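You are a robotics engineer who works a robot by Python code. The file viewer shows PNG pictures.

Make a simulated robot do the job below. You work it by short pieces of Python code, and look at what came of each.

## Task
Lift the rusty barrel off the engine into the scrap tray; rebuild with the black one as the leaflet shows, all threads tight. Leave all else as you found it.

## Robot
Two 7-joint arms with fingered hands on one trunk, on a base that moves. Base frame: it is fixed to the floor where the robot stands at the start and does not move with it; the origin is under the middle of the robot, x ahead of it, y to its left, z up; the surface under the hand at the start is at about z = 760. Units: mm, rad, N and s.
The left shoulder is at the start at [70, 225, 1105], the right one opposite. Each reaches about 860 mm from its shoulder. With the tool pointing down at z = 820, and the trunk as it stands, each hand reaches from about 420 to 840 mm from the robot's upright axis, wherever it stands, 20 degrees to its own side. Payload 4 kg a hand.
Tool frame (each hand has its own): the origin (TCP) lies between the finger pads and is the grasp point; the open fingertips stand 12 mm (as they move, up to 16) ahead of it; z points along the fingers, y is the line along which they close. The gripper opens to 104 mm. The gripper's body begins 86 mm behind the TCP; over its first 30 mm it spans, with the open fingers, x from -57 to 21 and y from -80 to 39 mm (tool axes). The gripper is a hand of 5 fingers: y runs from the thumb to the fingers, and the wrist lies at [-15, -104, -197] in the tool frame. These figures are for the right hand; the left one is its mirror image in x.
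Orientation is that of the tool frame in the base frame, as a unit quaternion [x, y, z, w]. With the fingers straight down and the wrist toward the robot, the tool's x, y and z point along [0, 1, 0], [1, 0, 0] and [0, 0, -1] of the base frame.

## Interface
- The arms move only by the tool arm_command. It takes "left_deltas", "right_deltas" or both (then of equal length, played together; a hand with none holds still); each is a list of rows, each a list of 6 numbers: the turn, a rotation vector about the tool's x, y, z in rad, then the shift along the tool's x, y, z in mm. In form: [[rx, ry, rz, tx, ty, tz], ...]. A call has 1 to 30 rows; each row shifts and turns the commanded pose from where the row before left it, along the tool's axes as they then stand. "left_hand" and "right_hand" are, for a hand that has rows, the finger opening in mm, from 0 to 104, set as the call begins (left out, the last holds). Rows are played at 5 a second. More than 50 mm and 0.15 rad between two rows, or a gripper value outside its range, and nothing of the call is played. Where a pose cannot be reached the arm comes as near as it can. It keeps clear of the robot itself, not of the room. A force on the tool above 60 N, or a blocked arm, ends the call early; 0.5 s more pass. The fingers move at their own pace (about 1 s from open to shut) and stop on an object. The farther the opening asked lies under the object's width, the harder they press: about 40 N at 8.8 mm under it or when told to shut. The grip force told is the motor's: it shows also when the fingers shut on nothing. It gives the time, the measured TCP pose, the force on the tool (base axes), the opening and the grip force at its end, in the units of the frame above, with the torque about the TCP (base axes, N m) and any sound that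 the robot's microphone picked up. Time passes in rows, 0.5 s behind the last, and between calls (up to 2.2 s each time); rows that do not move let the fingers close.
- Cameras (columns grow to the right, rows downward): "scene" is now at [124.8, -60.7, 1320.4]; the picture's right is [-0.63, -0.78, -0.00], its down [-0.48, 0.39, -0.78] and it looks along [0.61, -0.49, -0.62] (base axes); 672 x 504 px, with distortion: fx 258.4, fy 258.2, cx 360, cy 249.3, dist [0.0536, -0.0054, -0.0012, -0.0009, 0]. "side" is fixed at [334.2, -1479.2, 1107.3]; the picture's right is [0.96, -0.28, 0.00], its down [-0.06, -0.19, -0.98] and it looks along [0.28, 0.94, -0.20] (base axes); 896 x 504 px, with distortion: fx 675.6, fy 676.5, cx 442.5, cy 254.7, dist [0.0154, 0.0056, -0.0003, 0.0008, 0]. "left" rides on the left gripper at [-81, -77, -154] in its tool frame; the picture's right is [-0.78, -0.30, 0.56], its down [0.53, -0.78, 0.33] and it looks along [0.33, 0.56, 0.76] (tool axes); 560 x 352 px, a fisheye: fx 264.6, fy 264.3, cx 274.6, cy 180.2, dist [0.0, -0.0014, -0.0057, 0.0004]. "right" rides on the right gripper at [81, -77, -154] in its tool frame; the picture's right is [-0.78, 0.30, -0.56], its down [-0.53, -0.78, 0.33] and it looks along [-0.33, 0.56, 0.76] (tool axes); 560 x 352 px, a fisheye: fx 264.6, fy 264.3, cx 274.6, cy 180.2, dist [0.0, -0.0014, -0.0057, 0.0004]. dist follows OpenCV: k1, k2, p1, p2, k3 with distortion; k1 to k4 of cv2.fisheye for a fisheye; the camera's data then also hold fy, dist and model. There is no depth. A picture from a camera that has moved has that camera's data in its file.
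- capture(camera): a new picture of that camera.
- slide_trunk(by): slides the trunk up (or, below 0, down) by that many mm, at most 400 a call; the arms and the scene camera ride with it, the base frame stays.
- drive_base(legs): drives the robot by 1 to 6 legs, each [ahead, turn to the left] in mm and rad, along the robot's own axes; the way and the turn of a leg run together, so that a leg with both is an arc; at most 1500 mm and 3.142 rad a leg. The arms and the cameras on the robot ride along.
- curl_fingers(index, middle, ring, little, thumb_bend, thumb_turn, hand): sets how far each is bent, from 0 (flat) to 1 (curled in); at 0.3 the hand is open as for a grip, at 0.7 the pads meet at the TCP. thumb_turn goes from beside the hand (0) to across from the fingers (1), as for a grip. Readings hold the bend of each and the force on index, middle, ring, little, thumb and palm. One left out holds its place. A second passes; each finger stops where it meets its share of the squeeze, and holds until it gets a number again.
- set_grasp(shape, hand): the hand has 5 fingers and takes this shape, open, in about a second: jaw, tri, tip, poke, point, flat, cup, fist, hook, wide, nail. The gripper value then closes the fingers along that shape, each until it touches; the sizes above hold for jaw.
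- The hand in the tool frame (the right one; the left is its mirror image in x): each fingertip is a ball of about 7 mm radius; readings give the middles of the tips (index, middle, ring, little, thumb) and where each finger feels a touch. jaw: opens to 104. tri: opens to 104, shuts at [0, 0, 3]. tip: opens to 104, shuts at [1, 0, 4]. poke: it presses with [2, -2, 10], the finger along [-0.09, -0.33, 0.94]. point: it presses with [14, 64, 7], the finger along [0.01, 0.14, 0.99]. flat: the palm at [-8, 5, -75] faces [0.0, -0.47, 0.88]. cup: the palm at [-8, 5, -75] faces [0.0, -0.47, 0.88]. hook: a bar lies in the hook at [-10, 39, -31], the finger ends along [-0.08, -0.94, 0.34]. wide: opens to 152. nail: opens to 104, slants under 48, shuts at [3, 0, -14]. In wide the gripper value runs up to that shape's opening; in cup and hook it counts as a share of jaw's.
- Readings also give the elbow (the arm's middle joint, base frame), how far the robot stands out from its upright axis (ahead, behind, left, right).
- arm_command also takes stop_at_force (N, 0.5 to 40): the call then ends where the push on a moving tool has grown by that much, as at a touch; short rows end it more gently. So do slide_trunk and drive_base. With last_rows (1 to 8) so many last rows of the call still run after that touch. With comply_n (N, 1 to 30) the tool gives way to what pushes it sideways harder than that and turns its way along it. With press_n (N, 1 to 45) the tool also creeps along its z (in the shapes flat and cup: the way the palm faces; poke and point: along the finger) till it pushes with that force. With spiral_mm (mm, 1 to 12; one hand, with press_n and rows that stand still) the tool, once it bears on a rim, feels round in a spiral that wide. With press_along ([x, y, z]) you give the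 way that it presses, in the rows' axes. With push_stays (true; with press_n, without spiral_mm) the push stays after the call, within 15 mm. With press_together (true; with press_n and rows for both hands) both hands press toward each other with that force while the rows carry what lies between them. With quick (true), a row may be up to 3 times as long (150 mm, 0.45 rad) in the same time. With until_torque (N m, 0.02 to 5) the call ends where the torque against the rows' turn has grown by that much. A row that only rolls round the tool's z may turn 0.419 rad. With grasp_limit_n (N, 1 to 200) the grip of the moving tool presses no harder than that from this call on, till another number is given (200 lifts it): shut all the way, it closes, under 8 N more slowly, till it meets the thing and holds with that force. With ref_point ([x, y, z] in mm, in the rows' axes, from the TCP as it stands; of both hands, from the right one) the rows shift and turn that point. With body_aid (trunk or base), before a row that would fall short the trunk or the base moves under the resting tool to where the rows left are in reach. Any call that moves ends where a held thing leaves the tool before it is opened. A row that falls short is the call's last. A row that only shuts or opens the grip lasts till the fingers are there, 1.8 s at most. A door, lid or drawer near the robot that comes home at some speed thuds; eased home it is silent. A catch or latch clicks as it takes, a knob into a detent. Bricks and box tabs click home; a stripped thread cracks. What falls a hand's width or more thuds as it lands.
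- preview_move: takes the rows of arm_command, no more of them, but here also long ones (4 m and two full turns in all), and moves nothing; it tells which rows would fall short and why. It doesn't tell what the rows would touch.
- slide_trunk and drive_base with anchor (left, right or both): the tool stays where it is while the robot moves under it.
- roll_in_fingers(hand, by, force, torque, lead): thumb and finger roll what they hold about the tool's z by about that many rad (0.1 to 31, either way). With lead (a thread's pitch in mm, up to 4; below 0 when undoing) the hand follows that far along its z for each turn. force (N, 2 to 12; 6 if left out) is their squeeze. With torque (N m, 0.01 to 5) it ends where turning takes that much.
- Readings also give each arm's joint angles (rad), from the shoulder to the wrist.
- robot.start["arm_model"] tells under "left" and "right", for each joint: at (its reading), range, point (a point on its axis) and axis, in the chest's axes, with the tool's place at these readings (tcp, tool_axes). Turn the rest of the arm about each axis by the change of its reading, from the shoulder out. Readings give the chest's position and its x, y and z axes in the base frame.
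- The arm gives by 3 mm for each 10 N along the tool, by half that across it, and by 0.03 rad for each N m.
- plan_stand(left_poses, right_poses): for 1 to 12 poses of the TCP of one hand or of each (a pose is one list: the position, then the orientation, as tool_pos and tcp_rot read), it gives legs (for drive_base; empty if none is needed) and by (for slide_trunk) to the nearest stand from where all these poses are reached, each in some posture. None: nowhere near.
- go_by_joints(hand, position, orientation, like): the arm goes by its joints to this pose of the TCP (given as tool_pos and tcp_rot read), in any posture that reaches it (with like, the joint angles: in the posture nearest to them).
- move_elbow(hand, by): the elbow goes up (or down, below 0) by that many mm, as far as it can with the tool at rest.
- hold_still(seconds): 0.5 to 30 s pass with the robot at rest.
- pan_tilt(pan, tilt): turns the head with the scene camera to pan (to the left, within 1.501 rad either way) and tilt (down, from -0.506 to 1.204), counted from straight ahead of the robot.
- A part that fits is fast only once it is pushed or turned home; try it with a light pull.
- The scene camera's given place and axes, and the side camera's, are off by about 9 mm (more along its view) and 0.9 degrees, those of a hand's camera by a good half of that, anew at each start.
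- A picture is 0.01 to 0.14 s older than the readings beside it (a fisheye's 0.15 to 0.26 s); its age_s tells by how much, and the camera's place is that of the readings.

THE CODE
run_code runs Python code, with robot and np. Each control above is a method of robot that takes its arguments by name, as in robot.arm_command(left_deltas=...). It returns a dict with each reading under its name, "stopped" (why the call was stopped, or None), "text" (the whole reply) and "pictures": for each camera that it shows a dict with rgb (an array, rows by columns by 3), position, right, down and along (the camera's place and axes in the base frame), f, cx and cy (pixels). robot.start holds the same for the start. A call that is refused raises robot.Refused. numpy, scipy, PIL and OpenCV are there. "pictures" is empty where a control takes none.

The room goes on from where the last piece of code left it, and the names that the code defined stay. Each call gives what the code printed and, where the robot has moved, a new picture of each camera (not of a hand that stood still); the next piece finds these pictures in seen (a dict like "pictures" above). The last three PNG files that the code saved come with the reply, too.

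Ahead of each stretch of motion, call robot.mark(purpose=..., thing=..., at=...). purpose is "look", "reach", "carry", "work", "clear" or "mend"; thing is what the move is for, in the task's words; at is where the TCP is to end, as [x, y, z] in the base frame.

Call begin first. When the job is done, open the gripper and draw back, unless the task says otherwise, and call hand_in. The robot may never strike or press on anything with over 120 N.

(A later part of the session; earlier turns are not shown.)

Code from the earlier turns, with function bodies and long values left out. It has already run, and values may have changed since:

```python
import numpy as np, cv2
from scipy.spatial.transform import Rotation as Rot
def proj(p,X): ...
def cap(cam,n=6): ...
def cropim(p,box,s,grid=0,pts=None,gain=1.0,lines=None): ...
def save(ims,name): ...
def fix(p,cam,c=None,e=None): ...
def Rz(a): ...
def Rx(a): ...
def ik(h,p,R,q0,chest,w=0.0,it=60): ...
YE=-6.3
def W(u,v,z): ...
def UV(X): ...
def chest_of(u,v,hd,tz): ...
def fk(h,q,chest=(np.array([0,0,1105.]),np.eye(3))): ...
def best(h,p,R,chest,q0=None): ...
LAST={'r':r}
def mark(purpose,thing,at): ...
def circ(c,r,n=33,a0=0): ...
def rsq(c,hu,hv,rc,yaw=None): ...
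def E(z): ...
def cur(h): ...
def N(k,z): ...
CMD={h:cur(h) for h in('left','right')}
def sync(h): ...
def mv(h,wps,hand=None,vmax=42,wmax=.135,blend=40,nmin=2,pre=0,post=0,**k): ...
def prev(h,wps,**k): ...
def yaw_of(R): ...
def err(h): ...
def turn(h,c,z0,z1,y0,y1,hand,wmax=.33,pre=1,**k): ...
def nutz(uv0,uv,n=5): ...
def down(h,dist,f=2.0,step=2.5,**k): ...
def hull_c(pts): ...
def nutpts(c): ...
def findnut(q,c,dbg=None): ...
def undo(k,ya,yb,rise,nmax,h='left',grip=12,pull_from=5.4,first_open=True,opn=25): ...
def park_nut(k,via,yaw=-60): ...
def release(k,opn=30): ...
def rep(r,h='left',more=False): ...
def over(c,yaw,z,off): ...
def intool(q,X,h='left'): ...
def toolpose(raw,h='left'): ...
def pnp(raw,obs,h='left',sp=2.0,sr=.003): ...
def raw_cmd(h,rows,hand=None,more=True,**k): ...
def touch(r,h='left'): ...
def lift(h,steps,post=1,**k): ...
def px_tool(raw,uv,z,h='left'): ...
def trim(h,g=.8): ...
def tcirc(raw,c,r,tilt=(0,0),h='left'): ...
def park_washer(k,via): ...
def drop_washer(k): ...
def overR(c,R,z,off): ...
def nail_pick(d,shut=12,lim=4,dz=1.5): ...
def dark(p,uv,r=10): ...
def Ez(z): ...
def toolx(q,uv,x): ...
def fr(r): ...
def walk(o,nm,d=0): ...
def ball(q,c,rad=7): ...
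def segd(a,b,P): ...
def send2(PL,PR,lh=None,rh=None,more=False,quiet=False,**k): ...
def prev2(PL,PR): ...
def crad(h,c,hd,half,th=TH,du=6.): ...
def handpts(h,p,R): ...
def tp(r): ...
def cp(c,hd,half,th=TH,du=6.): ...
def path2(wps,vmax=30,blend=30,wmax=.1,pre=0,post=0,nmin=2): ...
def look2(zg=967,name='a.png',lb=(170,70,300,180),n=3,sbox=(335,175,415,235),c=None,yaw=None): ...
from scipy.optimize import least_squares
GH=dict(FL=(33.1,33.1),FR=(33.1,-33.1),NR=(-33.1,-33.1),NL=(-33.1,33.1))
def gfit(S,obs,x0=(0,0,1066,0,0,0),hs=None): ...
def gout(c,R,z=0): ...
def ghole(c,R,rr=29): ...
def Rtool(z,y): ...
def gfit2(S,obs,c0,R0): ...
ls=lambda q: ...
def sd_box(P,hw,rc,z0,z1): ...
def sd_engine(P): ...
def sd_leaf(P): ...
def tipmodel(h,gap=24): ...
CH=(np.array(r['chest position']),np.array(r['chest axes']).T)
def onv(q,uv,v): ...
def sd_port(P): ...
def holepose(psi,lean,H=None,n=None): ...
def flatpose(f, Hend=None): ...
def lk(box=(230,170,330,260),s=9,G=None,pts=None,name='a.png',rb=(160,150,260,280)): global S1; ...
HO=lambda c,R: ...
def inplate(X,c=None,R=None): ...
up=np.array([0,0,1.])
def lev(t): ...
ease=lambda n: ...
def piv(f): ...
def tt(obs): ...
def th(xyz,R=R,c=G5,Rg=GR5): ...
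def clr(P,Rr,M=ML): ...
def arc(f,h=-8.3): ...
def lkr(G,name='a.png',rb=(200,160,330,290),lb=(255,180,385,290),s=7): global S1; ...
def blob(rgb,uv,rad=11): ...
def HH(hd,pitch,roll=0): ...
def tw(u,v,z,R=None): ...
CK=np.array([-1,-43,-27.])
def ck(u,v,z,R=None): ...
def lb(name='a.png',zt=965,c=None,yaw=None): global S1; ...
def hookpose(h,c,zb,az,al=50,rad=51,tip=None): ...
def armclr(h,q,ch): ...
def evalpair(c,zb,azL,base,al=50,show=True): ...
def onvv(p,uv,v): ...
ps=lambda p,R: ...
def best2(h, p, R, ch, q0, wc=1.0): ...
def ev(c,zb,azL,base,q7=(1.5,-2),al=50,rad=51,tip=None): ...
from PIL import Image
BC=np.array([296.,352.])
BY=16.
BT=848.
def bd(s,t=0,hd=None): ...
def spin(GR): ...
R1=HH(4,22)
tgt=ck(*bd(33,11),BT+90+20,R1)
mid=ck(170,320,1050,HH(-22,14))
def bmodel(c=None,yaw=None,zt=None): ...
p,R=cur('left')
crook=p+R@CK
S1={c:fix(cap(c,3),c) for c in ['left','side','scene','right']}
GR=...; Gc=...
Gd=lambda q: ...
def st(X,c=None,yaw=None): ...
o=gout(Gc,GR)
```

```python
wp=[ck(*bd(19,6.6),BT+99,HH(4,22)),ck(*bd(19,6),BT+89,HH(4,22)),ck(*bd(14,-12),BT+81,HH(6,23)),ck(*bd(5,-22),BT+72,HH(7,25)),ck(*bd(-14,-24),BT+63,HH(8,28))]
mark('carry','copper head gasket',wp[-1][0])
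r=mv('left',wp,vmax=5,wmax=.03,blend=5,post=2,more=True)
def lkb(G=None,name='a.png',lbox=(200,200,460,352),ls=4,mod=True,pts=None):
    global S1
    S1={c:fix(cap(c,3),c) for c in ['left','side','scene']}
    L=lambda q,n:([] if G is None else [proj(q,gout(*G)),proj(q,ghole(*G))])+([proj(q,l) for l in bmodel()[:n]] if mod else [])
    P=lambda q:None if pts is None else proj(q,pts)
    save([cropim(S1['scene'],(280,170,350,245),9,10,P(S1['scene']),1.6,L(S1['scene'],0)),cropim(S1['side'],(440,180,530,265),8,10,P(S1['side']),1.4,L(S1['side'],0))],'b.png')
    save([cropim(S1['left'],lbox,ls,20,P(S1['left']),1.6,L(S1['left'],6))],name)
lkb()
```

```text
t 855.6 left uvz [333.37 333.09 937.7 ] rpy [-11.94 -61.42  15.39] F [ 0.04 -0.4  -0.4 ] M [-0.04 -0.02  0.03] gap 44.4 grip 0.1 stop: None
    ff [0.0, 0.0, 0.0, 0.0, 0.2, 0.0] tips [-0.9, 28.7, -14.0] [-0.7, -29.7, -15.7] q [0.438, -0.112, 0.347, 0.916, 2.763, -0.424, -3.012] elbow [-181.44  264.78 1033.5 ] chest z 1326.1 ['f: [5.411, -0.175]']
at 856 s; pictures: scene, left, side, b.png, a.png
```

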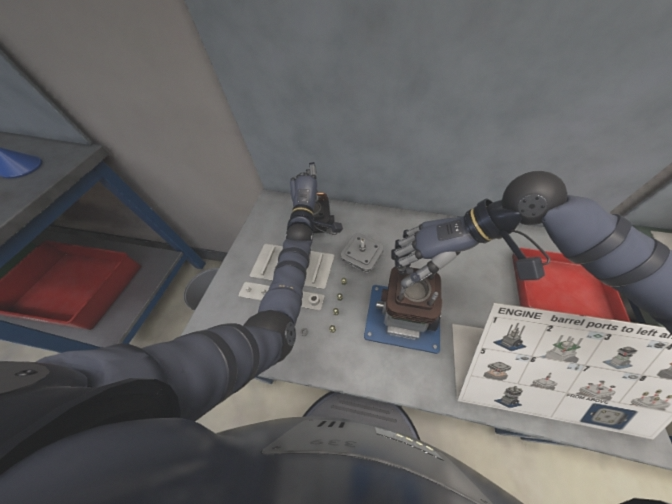

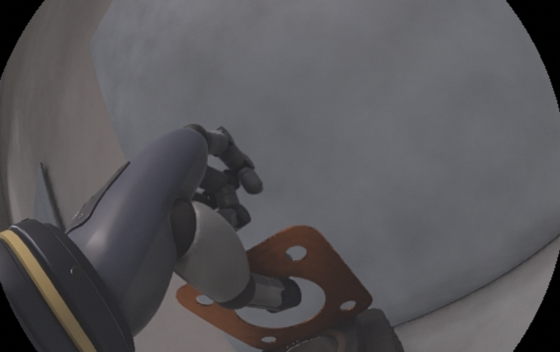

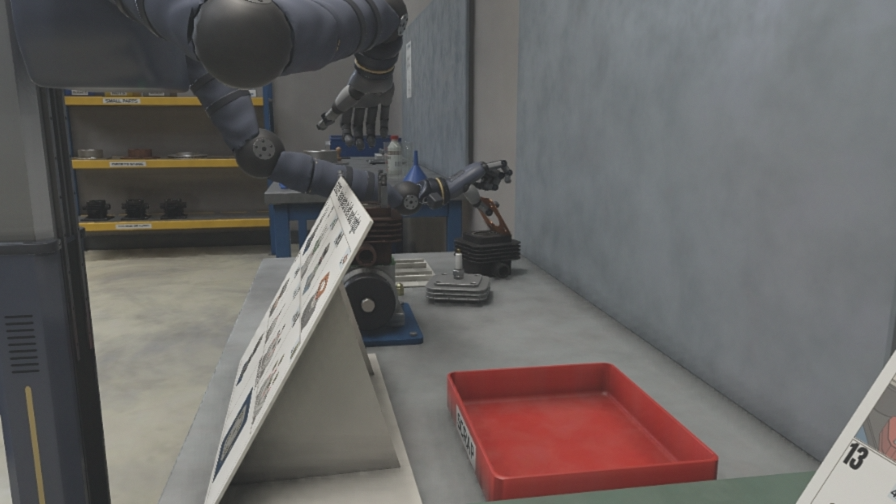

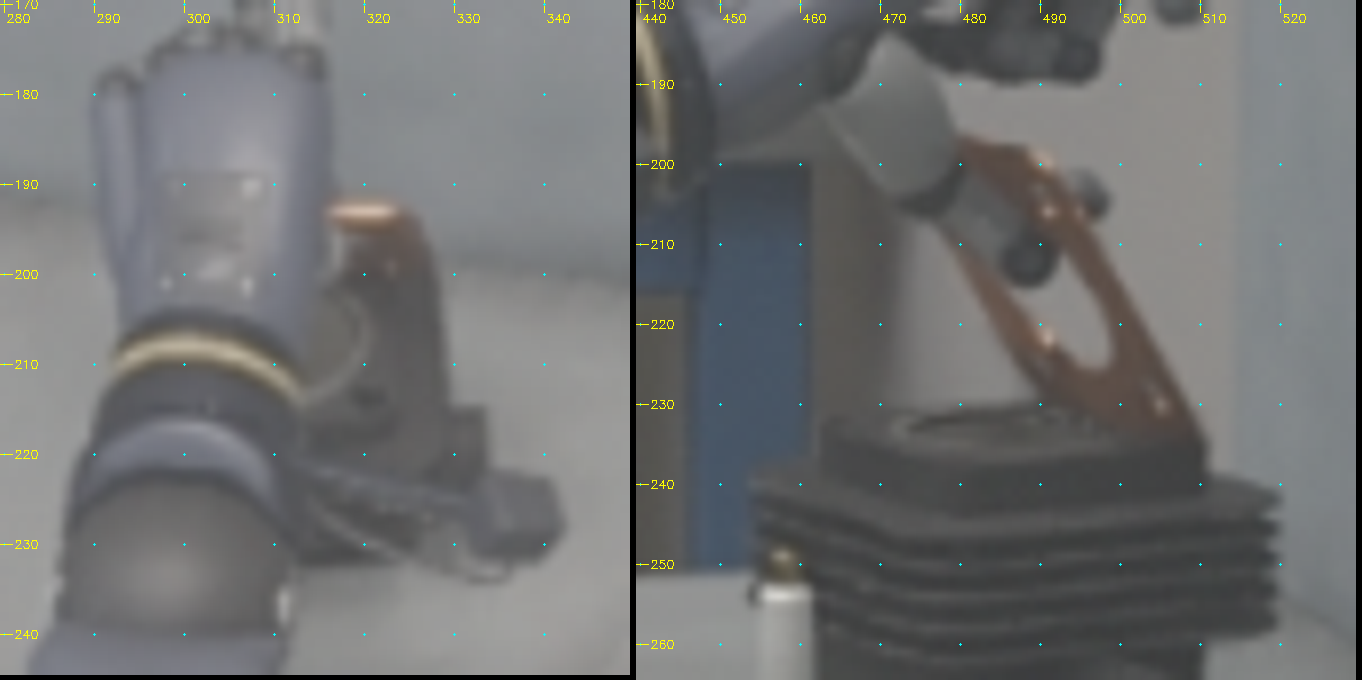

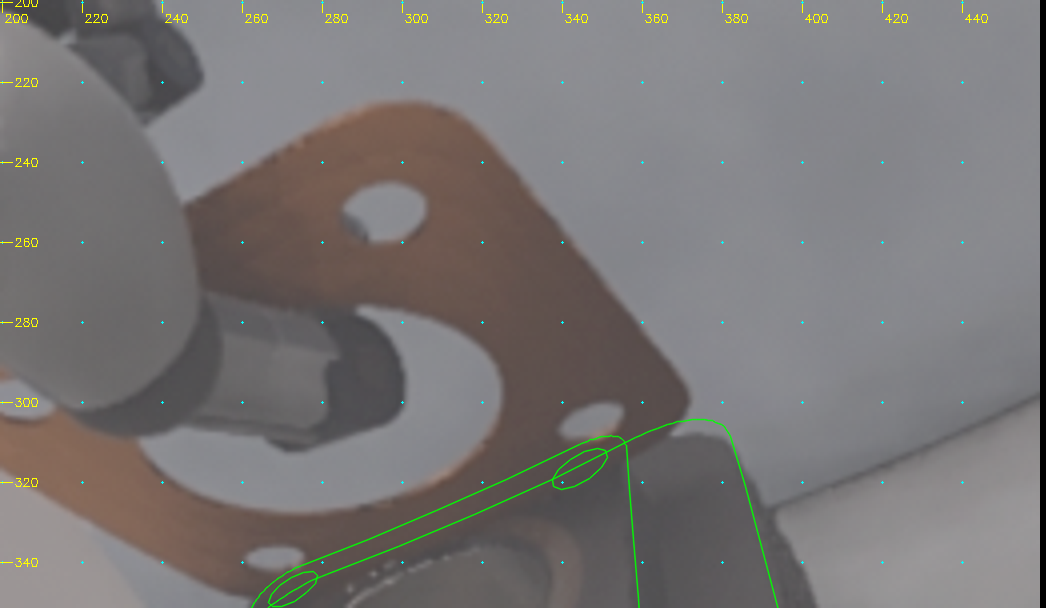

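```python
p,R=cur('left'); crook=p+R@CK; print('crook',st(crook), 'cmd',st(CMD['left'][0]+CMD['left'][1]@CK), Rot.from_matrix(CMD['left'][1].T@R).as_rotvec())
Gc,GR=gfit2(S1,[('left','NL',(295.5,252.5)),('left','NR',(347.3,305)),('left','FR',(268,339)),('left','FL',(206,299))],crook-np.array([0,0,29]),HH(16,0)@Rx(-35)); spin(GR)
o=gout(Gc,GR); print('lowest',st(o[o[:,2].argmin()]), 'edge',st(Gc+GR@[36,-49.7,0]),st(Gc+GR@[-36,-49.7,0]),'crook in plate',inplate(crook,Gc,GR))
Image.fromarray(cropim(S1['left'],(240,285,410,352),9,10,None,2.2,[proj(S1['left'],gout(Gc,GR))])).save('a.png')
```

```text
crook [-14.2 -23.1  63.8] cmd [-14. -24.  63.] [-0.  0. -0.]
c [300.22 343.23 891.08] normal [0.82 0.23 0.52] tilt 58.49439281967444 rms 0.2628564208733135
   FL [264.81 381.23 930.27]
   FR [311.18 393.94 851.82]
   NR [335.63 305.23 851.89]
   NL [289.25 292.52 930.34]
spin (x axis elevation) -0.05265618408252278 facing 15.433222760052988 lean 31.505607180325562
lowest [28.  26.8  0.7] edge [28.  26.1  0.7] [ 27.2 -45.9   0.7] crook in plate [-13.72  25.87  -2.53]
at 856 s; pictures: a.png
```

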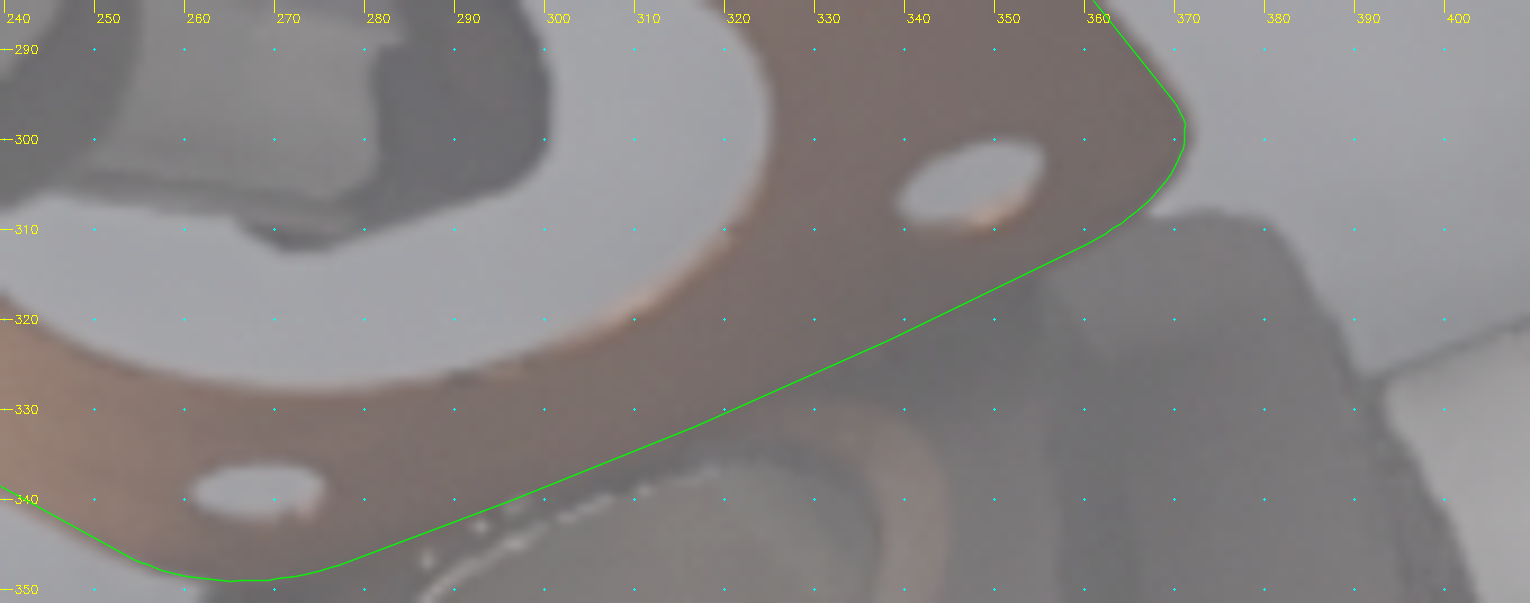

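```python
TT=np.array([-.3,-42.3,.8])
def tt(s,t,z,R): return W(*bd(s,t),BT+z)-R@TT,R
wp=[ck(*bd(-23,-23),BT+57,HH(4,34)),ck(*bd(-31,-23),BT+49,HH(0,41))]
R2=HH(-2,44)
wp2=[tt(-22,-24,22,R2),tt(-50,-24,13,R2),tt(-70,-25,-1,R2),tt(-92,-27,-3,R2)]
p_,R_=wp[-1]; print('tip when straight',st(p_+R_@TT))
prev('left',wp+wp2,vmax=6,wmax=.04,blend=8)
mark('carry','copper head gasket',wp[-1][0])
r=mv('left',wp,vmax=5,wmax=.04,blend=5,post=2,more=True)
lkb(lbox=(180,180,440,352))
```

```text
tip when straight [-10.2 -28.2  31.3]
24 every row is in reach
t 857.9 left uvz [319.75 323.44 913.1 ] rpy [ -7.11 -48.67   3.1 ] F [ 0.87 -0.61 -0.7 ] M [-0.01 -0.03  0.04] gap 44.8 grip 0.0 stop: None
    ff [0.1, 0.0, 0.1, 0.0, 0.5, 0.1] tips [-0.9, 28.7, -14.0] [-0.7, -29.7, -15.7] q [0.361, 0.096, 0.0, 1.066, 2.77, -0.079, -2.683] elbow [-201.4   323.45 1026.3 ] chest z 1326.1 ['f: [5.236, -0.175]']
at 858 s; pictures: scene, left, side, b.png, a.png
```

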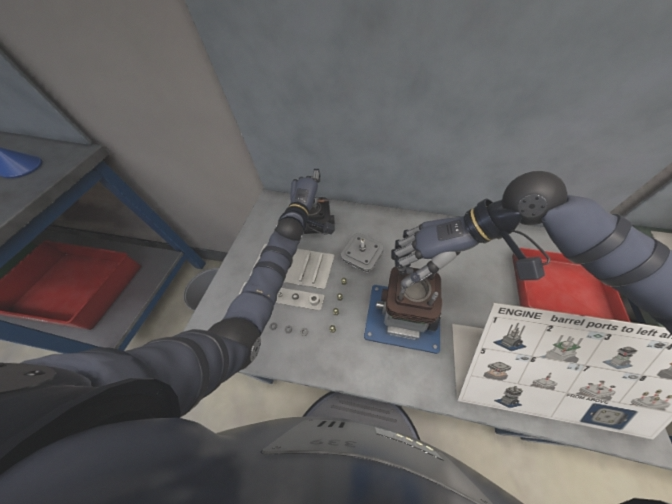

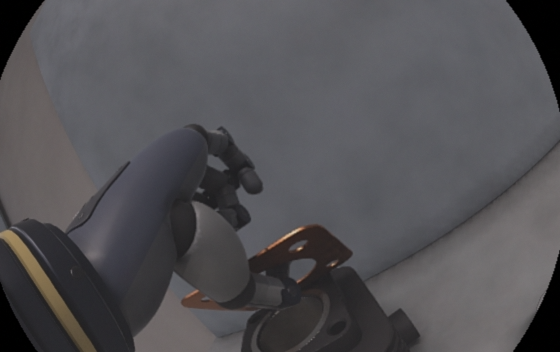

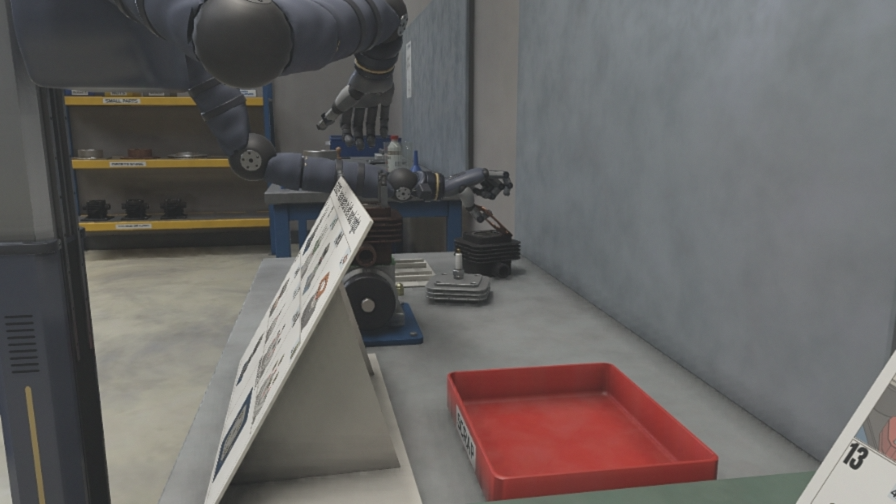

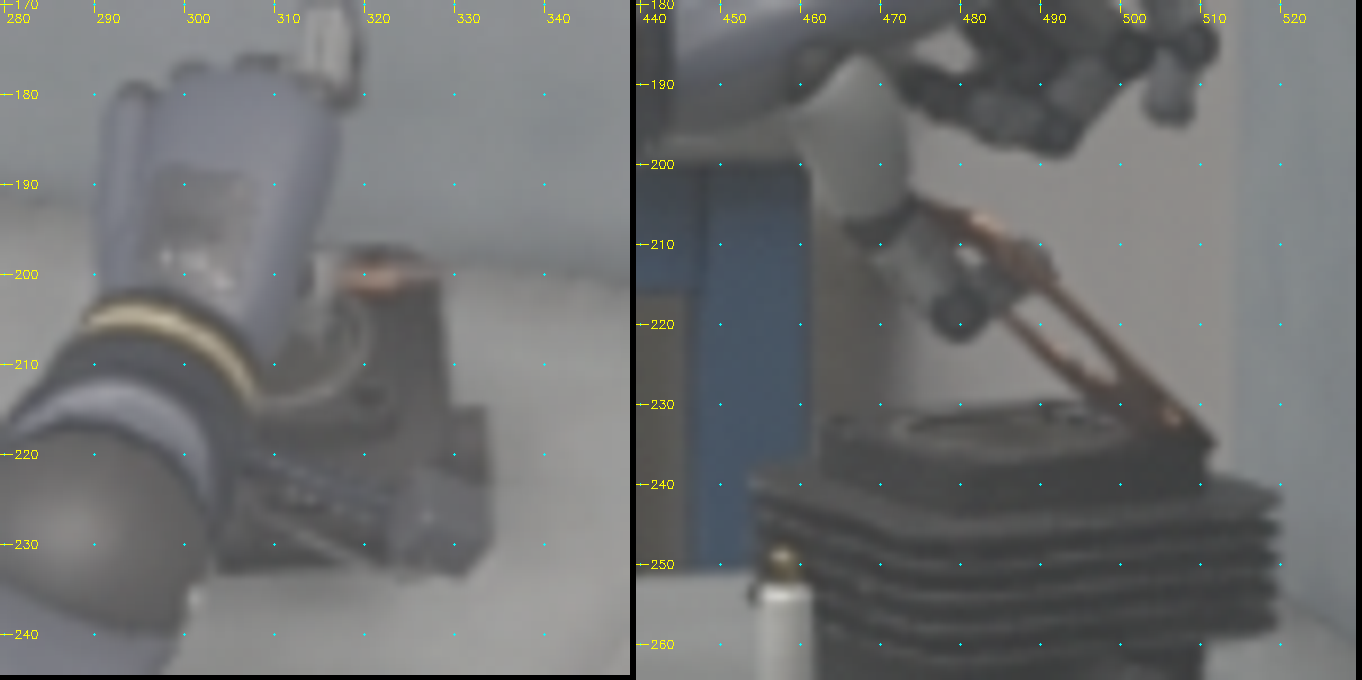

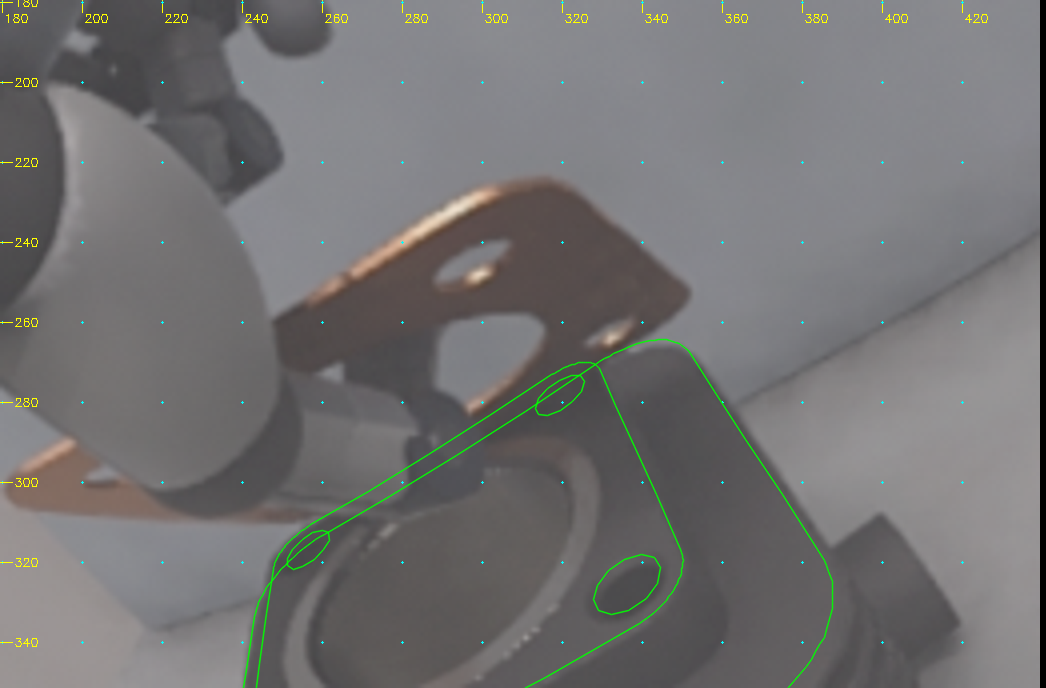

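```python
wp2=[tt(-22,-26,22,R2),tt(-50,-26,13,R2),tt(-68,-26,0,R2),tt(-88,-27,-2,R2)]
mark('carry','copper head gasket',wp2[-1][0])
r=mv('left',wp2,hand=68,vmax=5,wmax=.04,blend=8,pre=3,post=2,more=True)
lkb(lbox=(180,180,440,352))
```

```text
t 863.3 left uvz [247.83 300.51 877.9 ] rpy [ -6.55 -45.61   0.69] F [0.  0.  0.4] M [-0.02 -0.   -0.02] gap 66.9 grip 0.1 stop: None
    ff [0.1, 0.1, 0.0, 0.0, 0.1, 0.0] tips [-0.2, 41.4, 1.2] [-0.4, -42.5, 0.1] q [0.143, 0.105, -0.042, 1.285, 2.716, -0.026, -2.606] elbow [-269.11  330.76 1003.5 ] chest z 1326.1 ['f: [5.236, -0.175]']
at 863 s; pictures: scene, left, side, b.png, a.png
```

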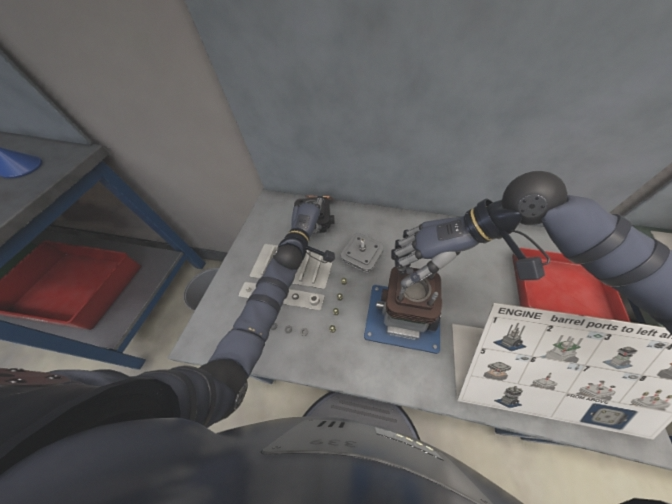

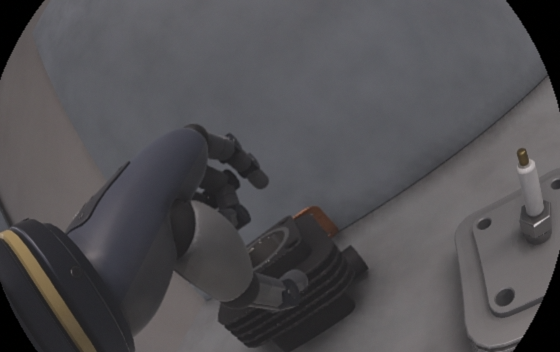

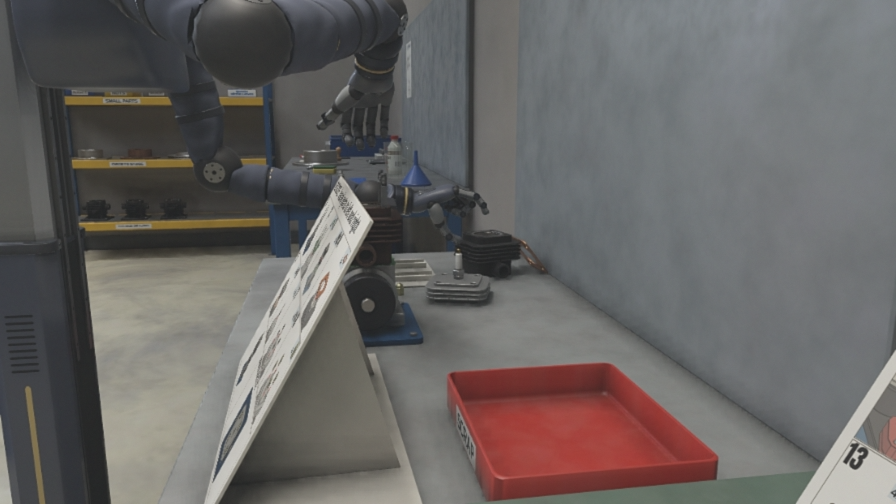

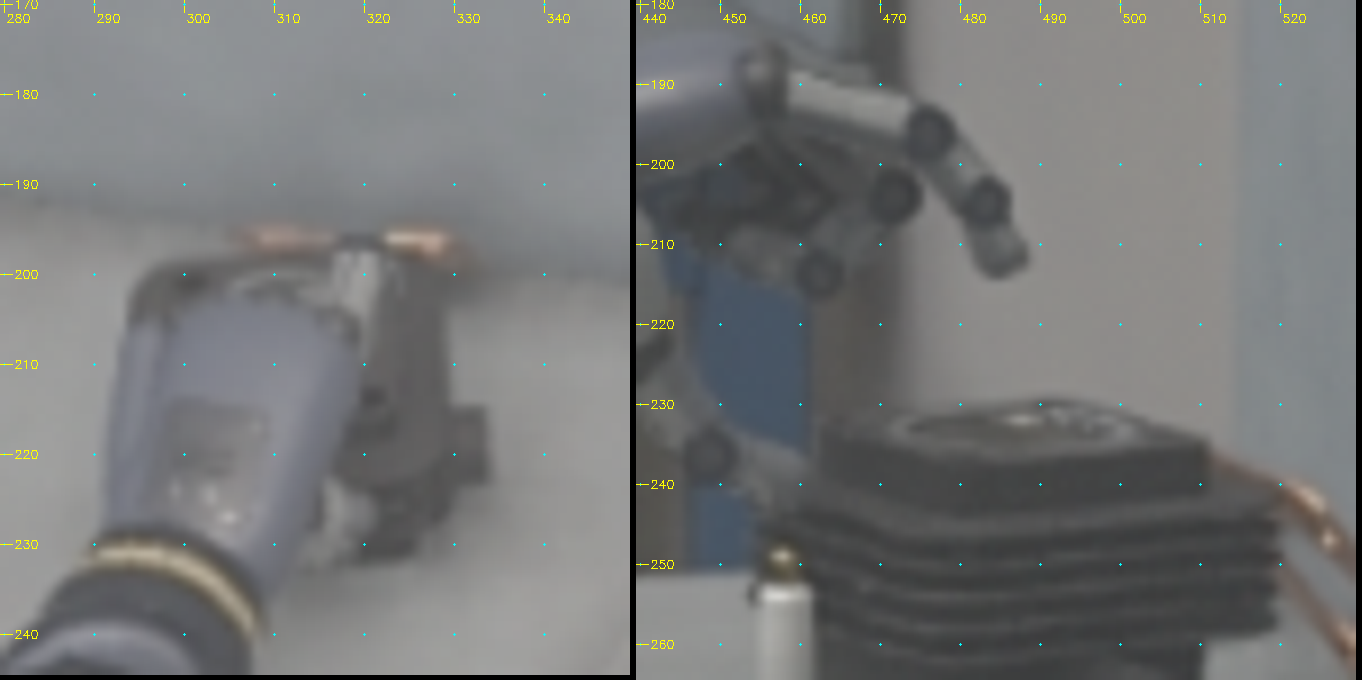

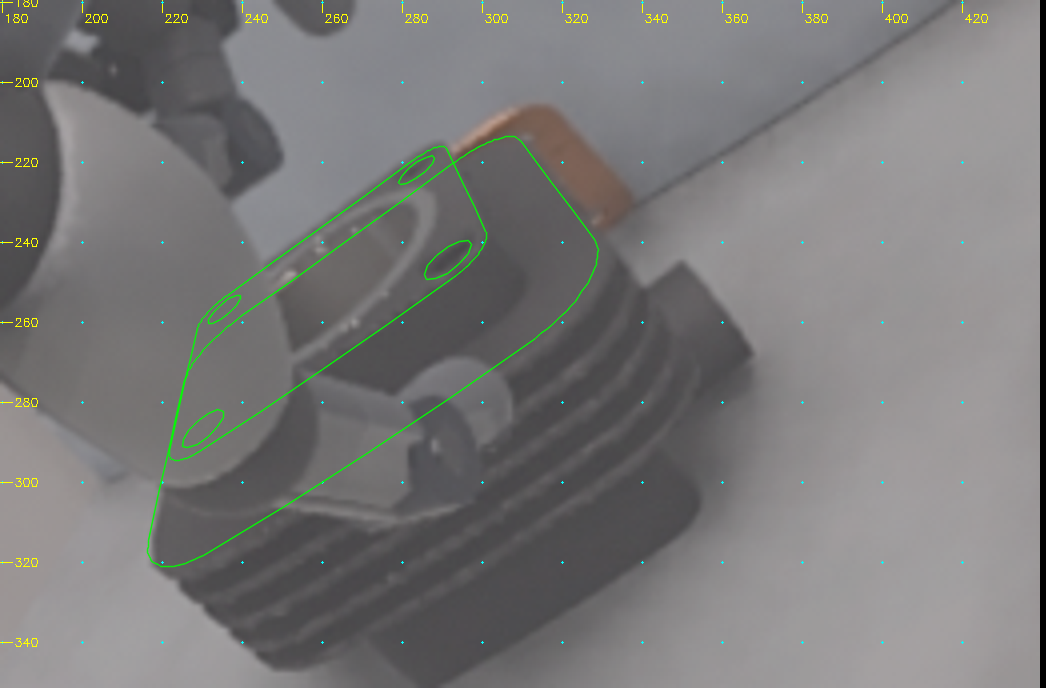

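```python
print(LAST['r']['text'][-600:])
S1={c:fix(cap(c,6),c) for c in ['left','side','scene','right']}
save([cropim(S1['side'],(490,220,560,285),12,10,None,1.5),cropim(S1['scene'],(295,183,345,213),14,10,None,1.5)],'a.png')
save([cropim(S1['left'],(270,195,350,250),12,10,None,1.6)],'b.png')
```

```text
0.0, 0.0, 0.0]
right_fingertips: [[8.3, 33.3, -16.1], [-9.6, 36.4, -10.6], [-28.1, 30.9, -16.0], [-46.9, 21.8, -30.1], [49.0, 47.7, -41.0]]
right_joint angles: [0.923, 0.747, -1.047, 2.002, 1.567, -1.26, -0.621]
right_elbow: [348.2, -745.3, 1179.2]
left joints allow a turn about the tool's z of: [5.236, -0.175]
trunk travel left (down, up): [-821.0, 119.0]
robot x, y, heading: [122.7, -270.4, -0.122]
stands out: [693.0, 270.0, 310.0, 512.0]
chest position: [122.1, -273.9, 1326.1]
chest axes: [[0.9925, -0.1221, -0.0002], [0.1221, 0.9925, 0.0], [0.0002, 0.0, 1.0]]
head pan, tilt: [0.201, 0.998]
at 863 s; pictures: a.png, b.png
```

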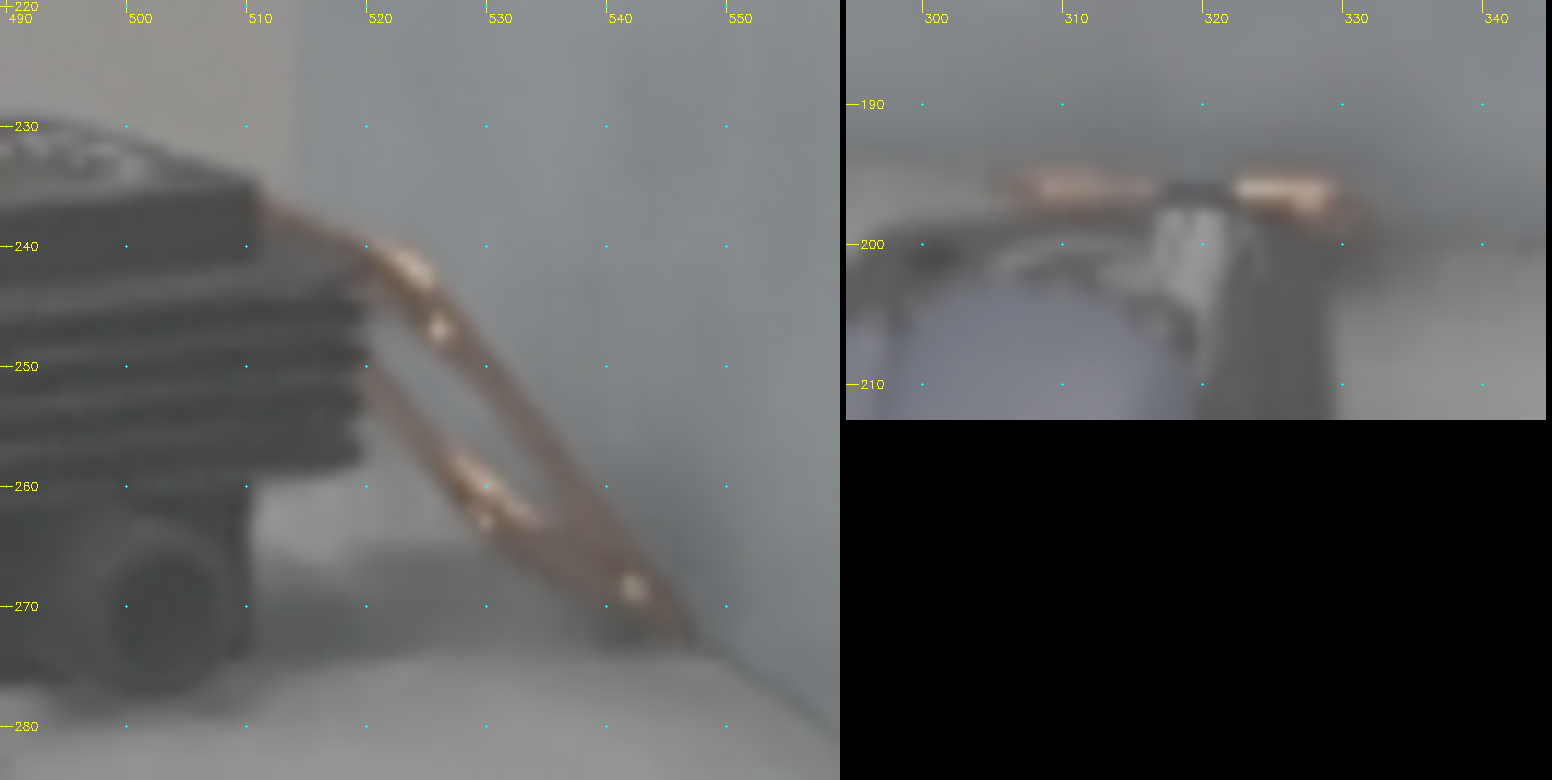

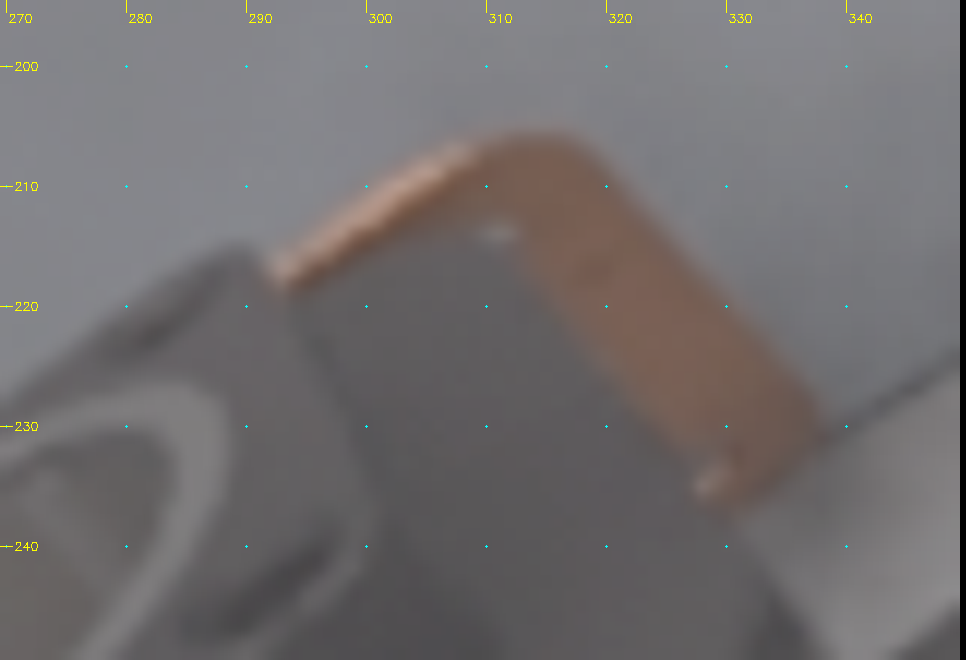

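```python
def lean_pose(x):
    u,v,yaw,inc=x; Rg=HH(yaw,0)@Rx(-(90-inc)); return W(u,v,761.2)+Rg@[0,49.7,0],Rg
def dpoly(P,uv):
    A=P[:-1];B=P[1:];d=B-A;t=np.clip(((uv-A)*d).sum(1)/np.maximum((d*d).sum(1),1e-9),0,1); return np.linalg.norm(A+d*t[:,None]-uv,axis=1).min()
def res_(x):
    c,Rg=lean_pose(x[:4]); o=[]
    for k,uv in (('NL',(526,247)),('NR',(542.3,268.5)),('FR',(530,263))): o+=list((proj(S1['side'],c+Rg@np.r_[GH[k],0])+x[4:6]-uv)*1.5)
    P=proj(S1['left'],gout(c,Rg))
    for uv in ((314,205.5),(325,214.7),(337.6,229),(300,211.3),(293,216.3),(334,235)): o.append(dpoly(P,np.array(uv)))
    P=proj(S1['scene'],gout(c,Rg))
    for uv in ((305,196),(331.5,198),(312,195.3),(326,195.3)): o.append(dpoly(P,np.array(uv))*.7)
    return np.r_[o,x[4:6]*.7]
o=least_squares(res_,[430,350,0,52,0,0]); print(o.x,np.round(o.fun,1))
Gc,GR=lean_pose(o.x[:4]); print(UV(Gc),'top edge',UV(Gc+GR@[0,49.7,0]),'bore top',UV(Gc+GR@[0,29,0]), 'st',st(Gc+GR@[0,29,0]))
L=lambda q:[proj(q,gout(Gc,GR)),proj(q,ghole(Gc,GR)),proj(q,bmodel()[1])]
save([cropim(S1['side'],(490,220,560,285),8,10,None,1.5,L(S1['side'])),cropim(S1['scene'],(295,183,345,213),10,10,None,1.5,L(S1['scene'])),cropim(S1['left'],(270,195,350,250),8,10,None,1.6,L(S1['left']))],'a.png')
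```

```text
[422.57 354.72   7.21  51.78   0.07   1.69] [ 0.1 -0.2 -0.   0.2 -0.1 -0.5  0.   0.   0.1  0.2  0.   0.4  0.4  0.7  0.1  0.4  0.   1.2]
[392.06 350.86 800.25] top edge [361.55 347.   839.29] bore top [374.26 348.61 823.03] st [ 74.3 -24.8 -25. ]
at 863 s; pictures: a.png
```

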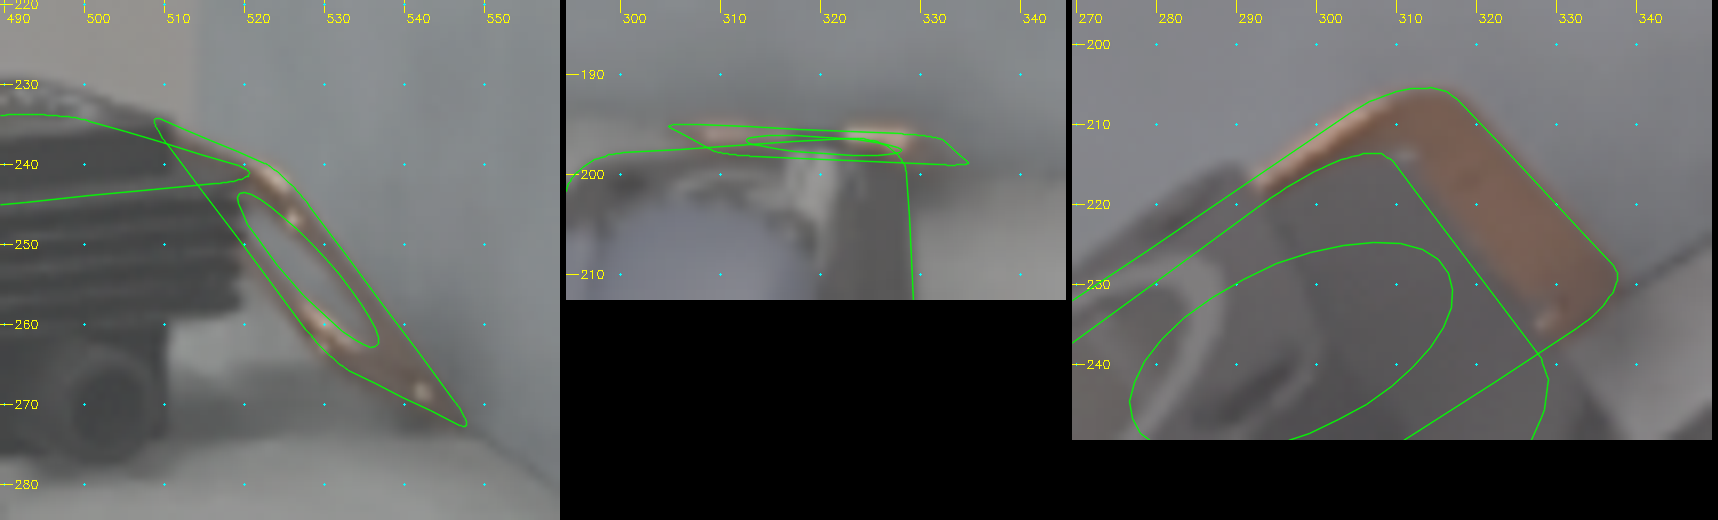

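```python
GLEAN=o.x[:4].copy()
TIPH=np.array([-9.9,32.1,-16.0])
def hp(h,c,zb,az,al=40,rad=52): return hookpose(h,c,zb,az,al,rad,TIPH)
def hookmodel(h):
    M=[]
    for x,dz in ((8,0),(-9.7,5),(-28,0)):
        M+=[[x,33,-16+dz,7],[x,54,-16+dz,8],[x,64,-42+dz,9],[x,47,-57,10],[x,30,-72,12]]
    M+=[[-46,57,-19,7],[-45,55,-45,8],[-45,25,-78,12],[49,48,-41,7],[40,20,-60,10],[22,-15,-90,18],[-30,-10,-108,22],[0,-10,-108,22],[-15,-45,-140,30],[-15,-75,-168,38],[-15,-104,-197,40],[81,-77,-154,26],[45,-85,-160,12]]
    M=np.array(M,float); M[:,0]*=1 if h=='right' else -1; return M
def body(h,q,ch,M=None):
    P,R,pts,_=fk(h,q,ch); M=hookmodel(h) if M is None else M
    A=np.vstack([pts[1]+(pts[3]-pts[1])*t for t in np.linspace(0,1,6)]+[pts[3]+(pts[5]-pts[3])*t for t in np.linspace(0,1,9)])
    return np.vstack([np.c_[A,np.r_[[58]*6,np.linspace(50,36,9)]],np.c_[P+M[:,:3]@R.T,M[:,3]]])
def pairclr(BL,BR): return (np.linalg.norm(BL[:,None,:3]-BR[None,:,:3],axis=2)-BL[:,None,3]-BR[None,:,3]).min()
def ev3(c,zb,azL,base,qL0,qR0,al=(40,40),show=True):
    ch=chest_of(*base); B=[];Q=[];s=''
    for h,az,q0,a in (('left',azL,qL0,al[0]),('right',azL+180,qR0,al[1])):
        p,R=hp(h,c,zb,az,a); b=best2(h,p,R,ch,q0)
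        if b is None:
            if show: print(c,zb,azL,base,h,'--')
            return None
        B.append(body(h,b[1],ch)); Q.append(b[1]); s+=' | m%.2f leaf%.0f %s ez%.0f'%(b[0][1],(sd_leaf(B[-1][:,:3])-B[-1][:,3]).min(),np.round(b[1],1),b[0][3][3][2])
    if show: print(c,zb,azL,base,s,'pair %.0f'%pairclr(*B))
    return Q
E0=(-.6,-1.); SA=(-408.8,75.8,-.7)
qL0=[.3,.5,-1.,1.6,-1.8,1.2,1.0]; qR0=[.9,.6,-1.,1.5,1.4,-1.2,1.0]
for zb,tz in ((878,220),(960,220),(1060,220),(1060,320)):
    Q=ev3(E0,zb,180,SA+(tz,),qL0,qR0)
for az in (160,140,128): ev3((60,-1),1060,az,SA+(320,),*Q)
```

```text
(-0.6, -1.0) 878 180 (-408.8, 75.8, -0.7, 220)  | m0.48 leaf94 [ 1.1  0.1 -1.7  1.7 -2.1  1.5  1.7] ez1162 | m0.71 leaf115 [ 1.3  0.4 -1.8  1.6  1.3 -1.3  1.2] ez1228 pair 41
(-0.6, -1.0) 960 180 (-408.8, 75.8, -0.7, 220)  | m0.47 leaf98 [ 1.3  0.1 -1.7  1.8 -1.9  1.5  1.8] ez1233 | m0.68 leaf150 [ 1.5  0.5 -1.8  1.7  1.5 -1.3  1.3] ez1295 pair 43
(-0.6, -1.0) 1060 180 (-408.8, 75.8, -0.7, 220)  | m0.47 leaf114 [ 1.6  0.1 -1.6  1.9 -1.6  1.5  1.8] ez1327 | m0.62 leaf152 [ 1.7  0.5 -1.8  1.8  1.7 -1.4  1.3] ez1374 pair 42
(-0.6, -1.0) 1060 180 (-408.8, 75.8, -0.7, 320)  | m0.47 leaf114 [ 1.3  0.1 -1.7  1.8 -1.9  1.5  1.8] ez1333 | m0.68 leaf152 [ 1.5  0.5 -1.8  1.7  1.5 -1.3  1.3] ez1395 pair 43
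(60, -1) 1060 160 (-408.8, 75.8, -0.7, 320)  | m0.55 leaf134 [ 1.3  0.1 -1.7  1.7 -1.9  1.4  1.2] ez1351 | m0.68 leaf173 [ 1.5  0.5 -1.8  1.5  1.5 -1.3  1.4] ez1392 pair 48
(60, -1) 1060 140 (-408.8, 75.8, -0.7, 320)  | m0.60 leaf161 [ 1.4  0.2 -1.7  1.7 -1.8  1.4  0.9] ez1360 | m0.70 leaf146 [ 1.5  0.5 -1.8  1.6  1.5 -1.3  1.8] ez1392 pair 48
(60, -1) 1060 128 (-408.8, 75.8, -0.7, 320)  | m0.63 leaf177 [ 1.4  0.2 -1.7  1.7 -1.8  1.4  0.6] ez1365 | m0.71 leaf130 [ 1.5  0.6 -1.8  1.7  1.5 -1.3  2. ] ez1392 pair 48
at 863 s; pictures: none, as the robot has not moved
```

```python
TC=(183,-464)
qL1=[1.2,.3,-1.3,1.2,-1.8,1.2,.5]; qR1=[1.2,.6,-1.3,1.2,1.4,-1.2,2.]
for base in ((-305,-250,-20,220),(-305,-250,-20,160),(-305,-290,-10,190),(-300,-290,0,190),(-305,-200,-25,190),(-310,-280,-20,190)):
    for az in (128,115):
        ev3(TC,764,az,base,qL1,qR1)
```

```text
(183, -464) 764 128 (-305, -250, -20, 220)  | m0.53 leaf84 [ 0.9  0.1 -1.5  1.2 -2.2  1.2  0.5] ez1118 | m0.48 leaf61 [ 1.   0.1 -1.6  0.7  1.3 -1.2  1.2] ez1154 pair 42
(183, -464) 764 115 (-305, -250, -20, 220)  | m0.56 leaf96 [ 0.9  0.2 -1.5  1.1 -2.2  1.2  0.3] ez1120 | m0.53 leaf78 [ 1.1  0.1 -1.8  0.8  1.5 -1.   1.5] ez1177 pair 48
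(183, -464) 764 128 (-305, -250, -20, 160)  | m0.59 leaf84 [ 1.1  0.2 -1.6  1.3 -2.1  1.3  0.7] ez1102 | m0.56 leaf80 [ 1.3  0.2 -2.   0.9  1.7 -1.1  1.4] ez1167 pair 47
(183, -464) 764 115 (-305, -250, -20, 160)  | m0.62 leaf96 [ 1.1  0.2 -1.6  1.3 -2.1  1.3  0.4] ez1104 | m0.61 leaf80 [ 1.3  0.2 -1.9  1.   1.6 -1.1  1.6] ez1168 pair 48
(183, -464) 764 128 (-305, -290, -10, 190)  | m0.46 leaf66 [ 0.9  0.1 -1.5  1.2 -2.2  1.3  0.5] ez1098 | m0.74 leaf104 [ 1.2  0.4 -1.8  1.1  1.5 -1.1  1.5] ez1171 pair 48
(183, -464) 764 115 (-305, -290, -10, 190)  | m0.48 leaf69 [ 0.9  0.1 -1.5  1.2 -2.2  1.3  0.2] ez1100 | m0.75 leaf102 [ 1.2  0.4 -1.8  1.2  1.4 -1.1  1.8] ez1170 pair 48
(183, -464) 764 128 (-300, -290, 0, 190)  | m0.23 leaf42 [ 0.9 -0.2 -1.6  1.  -2.2  1.3  0.3] ez1102 | m0.90 leaf117 [ 1.1  0.6 -1.7  1.3  1.3 -1.1  1.7] ez1162 pair 48
(183, -464) 764 115 (-300, -290, 0, 190)  | m0.25 leaf46 [ 0.9 -0.2 -1.6  1.  -2.2  1.3  0.1] ez1105 | m0.91 leaf113 [ 1.1  0.7 -1.7  1.4  1.3 -1.1  1.9] ez1162 pair 48
(183, -464) 764 128 (-305, -200, -25, 190)  | m0.53 leaf84 [ 1.   0.1 -1.6  1.2 -2.1  1.2  0.7] ez1121 | m0.42 leaf56 [ 1.1  0.  -1.7  0.6  1.5 -1.2  1.1] ez1151 pair 34
(183, -464) 764 115 (-305, -200, -25, 190)  | m0.55 leaf96 [ 1.   0.1 -1.6  1.2 -2.1  1.2  0.4] ez1123 | m0.49 leaf60 [ 1.2  0.1 -1.8  0.7  1.6 -1.1  1.3] ez1161 pair 47
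(183, -464) 764 128 (-310, -280, -20, 190)  | m0.66 leaf84 [ 1.   0.3 -1.6  1.3 -2.1  1.2  0.6] ez1119 | m0.47 leaf64 [ 1.1  0.1 -1.7  0.8  1.4 -1.2  1.3] ez1149 pair 46
(183, -464) 764 115 (-310, -280, -20, 190)  | m0.68 leaf96 [ 1.   0.3 -1.6  1.3 -2.1  1.2  0.4] ez1121 | m0.52 leaf75 [ 1.2  0.1 -1.8  0.9  1.5 -1.1  1.6] ez1163 pair 48
at 863 s; pictures: none, as the robot has not moved
```

```python
def sd_obj(P):
    Q=np.array([UV(p) for p in np.atleast_2d(P)])
    def cyl(c,r,zt): return np.hypot(np.maximum(np.hypot(Q[:,0]-c[0],Q[:,1]-c[1])-r,0),np.maximum(Q[:,2]-zt,0))
    return dict(bench=np.where(Q[:,0]>-260,Q[:,2]-785,999),black=cyl(BC,75,848),head=np.minimum(cyl((189,153),72,800),cyl((189,153),12,858)),wall=430-Q[:,0],engine=sd_engine(P),leaf=sd_leaf(P))
def jsweep(h,q0,q1,ch,other=None,M=None,n=21):
    mn={};zs=[];dev=0;P0=fk(h,q0,ch)[0];P1=fk(h,q1,ch)[0]
    for t in np.linspace(0,1,n):
        q=np.array(q0)*(1-t)+np.array(q1)*t; B=body(h,q,ch,M); P=fk(h,q,ch)[0]; zs.append(P[2])
        dd=(P1-P0)/np.linalg.norm(P1-P0); e=P-P0; dev=max(dev,np.linalg.norm(e-dd*(e@dd)))
        for k,v in sd_obj(B[:,:3]).items(): mn[k]=min(mn.get(k,(999,0)),(round(float((v-B[:,3]).min())),round(t,2)))
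        if other is not None: mn['other']=min(mn.get('other',(999,0)),(round(pairclr(B,other)),round(t,2)))
    print(mn,'zmin %.0f dev %.0f'%(min(zs),dev))
r=LAST['r']; qL=np.array(r['left_joint angles']); qR=np.array(r['right_joint angles']); BR=body('right',qR,CH)
for nm,q0 in (('flip',[.8,.3,-1.3,1.7,-2.0,1.5,1.4]),('norm',[.8,.3,-1.3,1.7,1.1,-1.5,-1.7])):
  for c,zb in (((-45,60),960),((-40,120),940)):
    p_,R_=hp('left',c,zb,180,40,74); b=best2('left',p_,R_,CH,q0); q1=ik('left',p_,R_,q0,CH)[0]
    for q in (b[1],q1): print(nm,c,np.round(q,2),np.round(UV(fk('left',q,CH)[2][3]))); jsweep('left',qL,q,CH,BR)
```

```text
Traceback (most recent call last):
  File "code217", line 17, in <module>
    for q in (b[1],q1): print(nm,c,np.round(q,2),np.round(UV(fk('left',q,CH)[2][3]))); jsweep('left',qL,q,CH,BR)
              ~^^^
TypeError: 'NoneType' object is not subscriptable
at 863 s; pictures: none, as the robot has not moved
```

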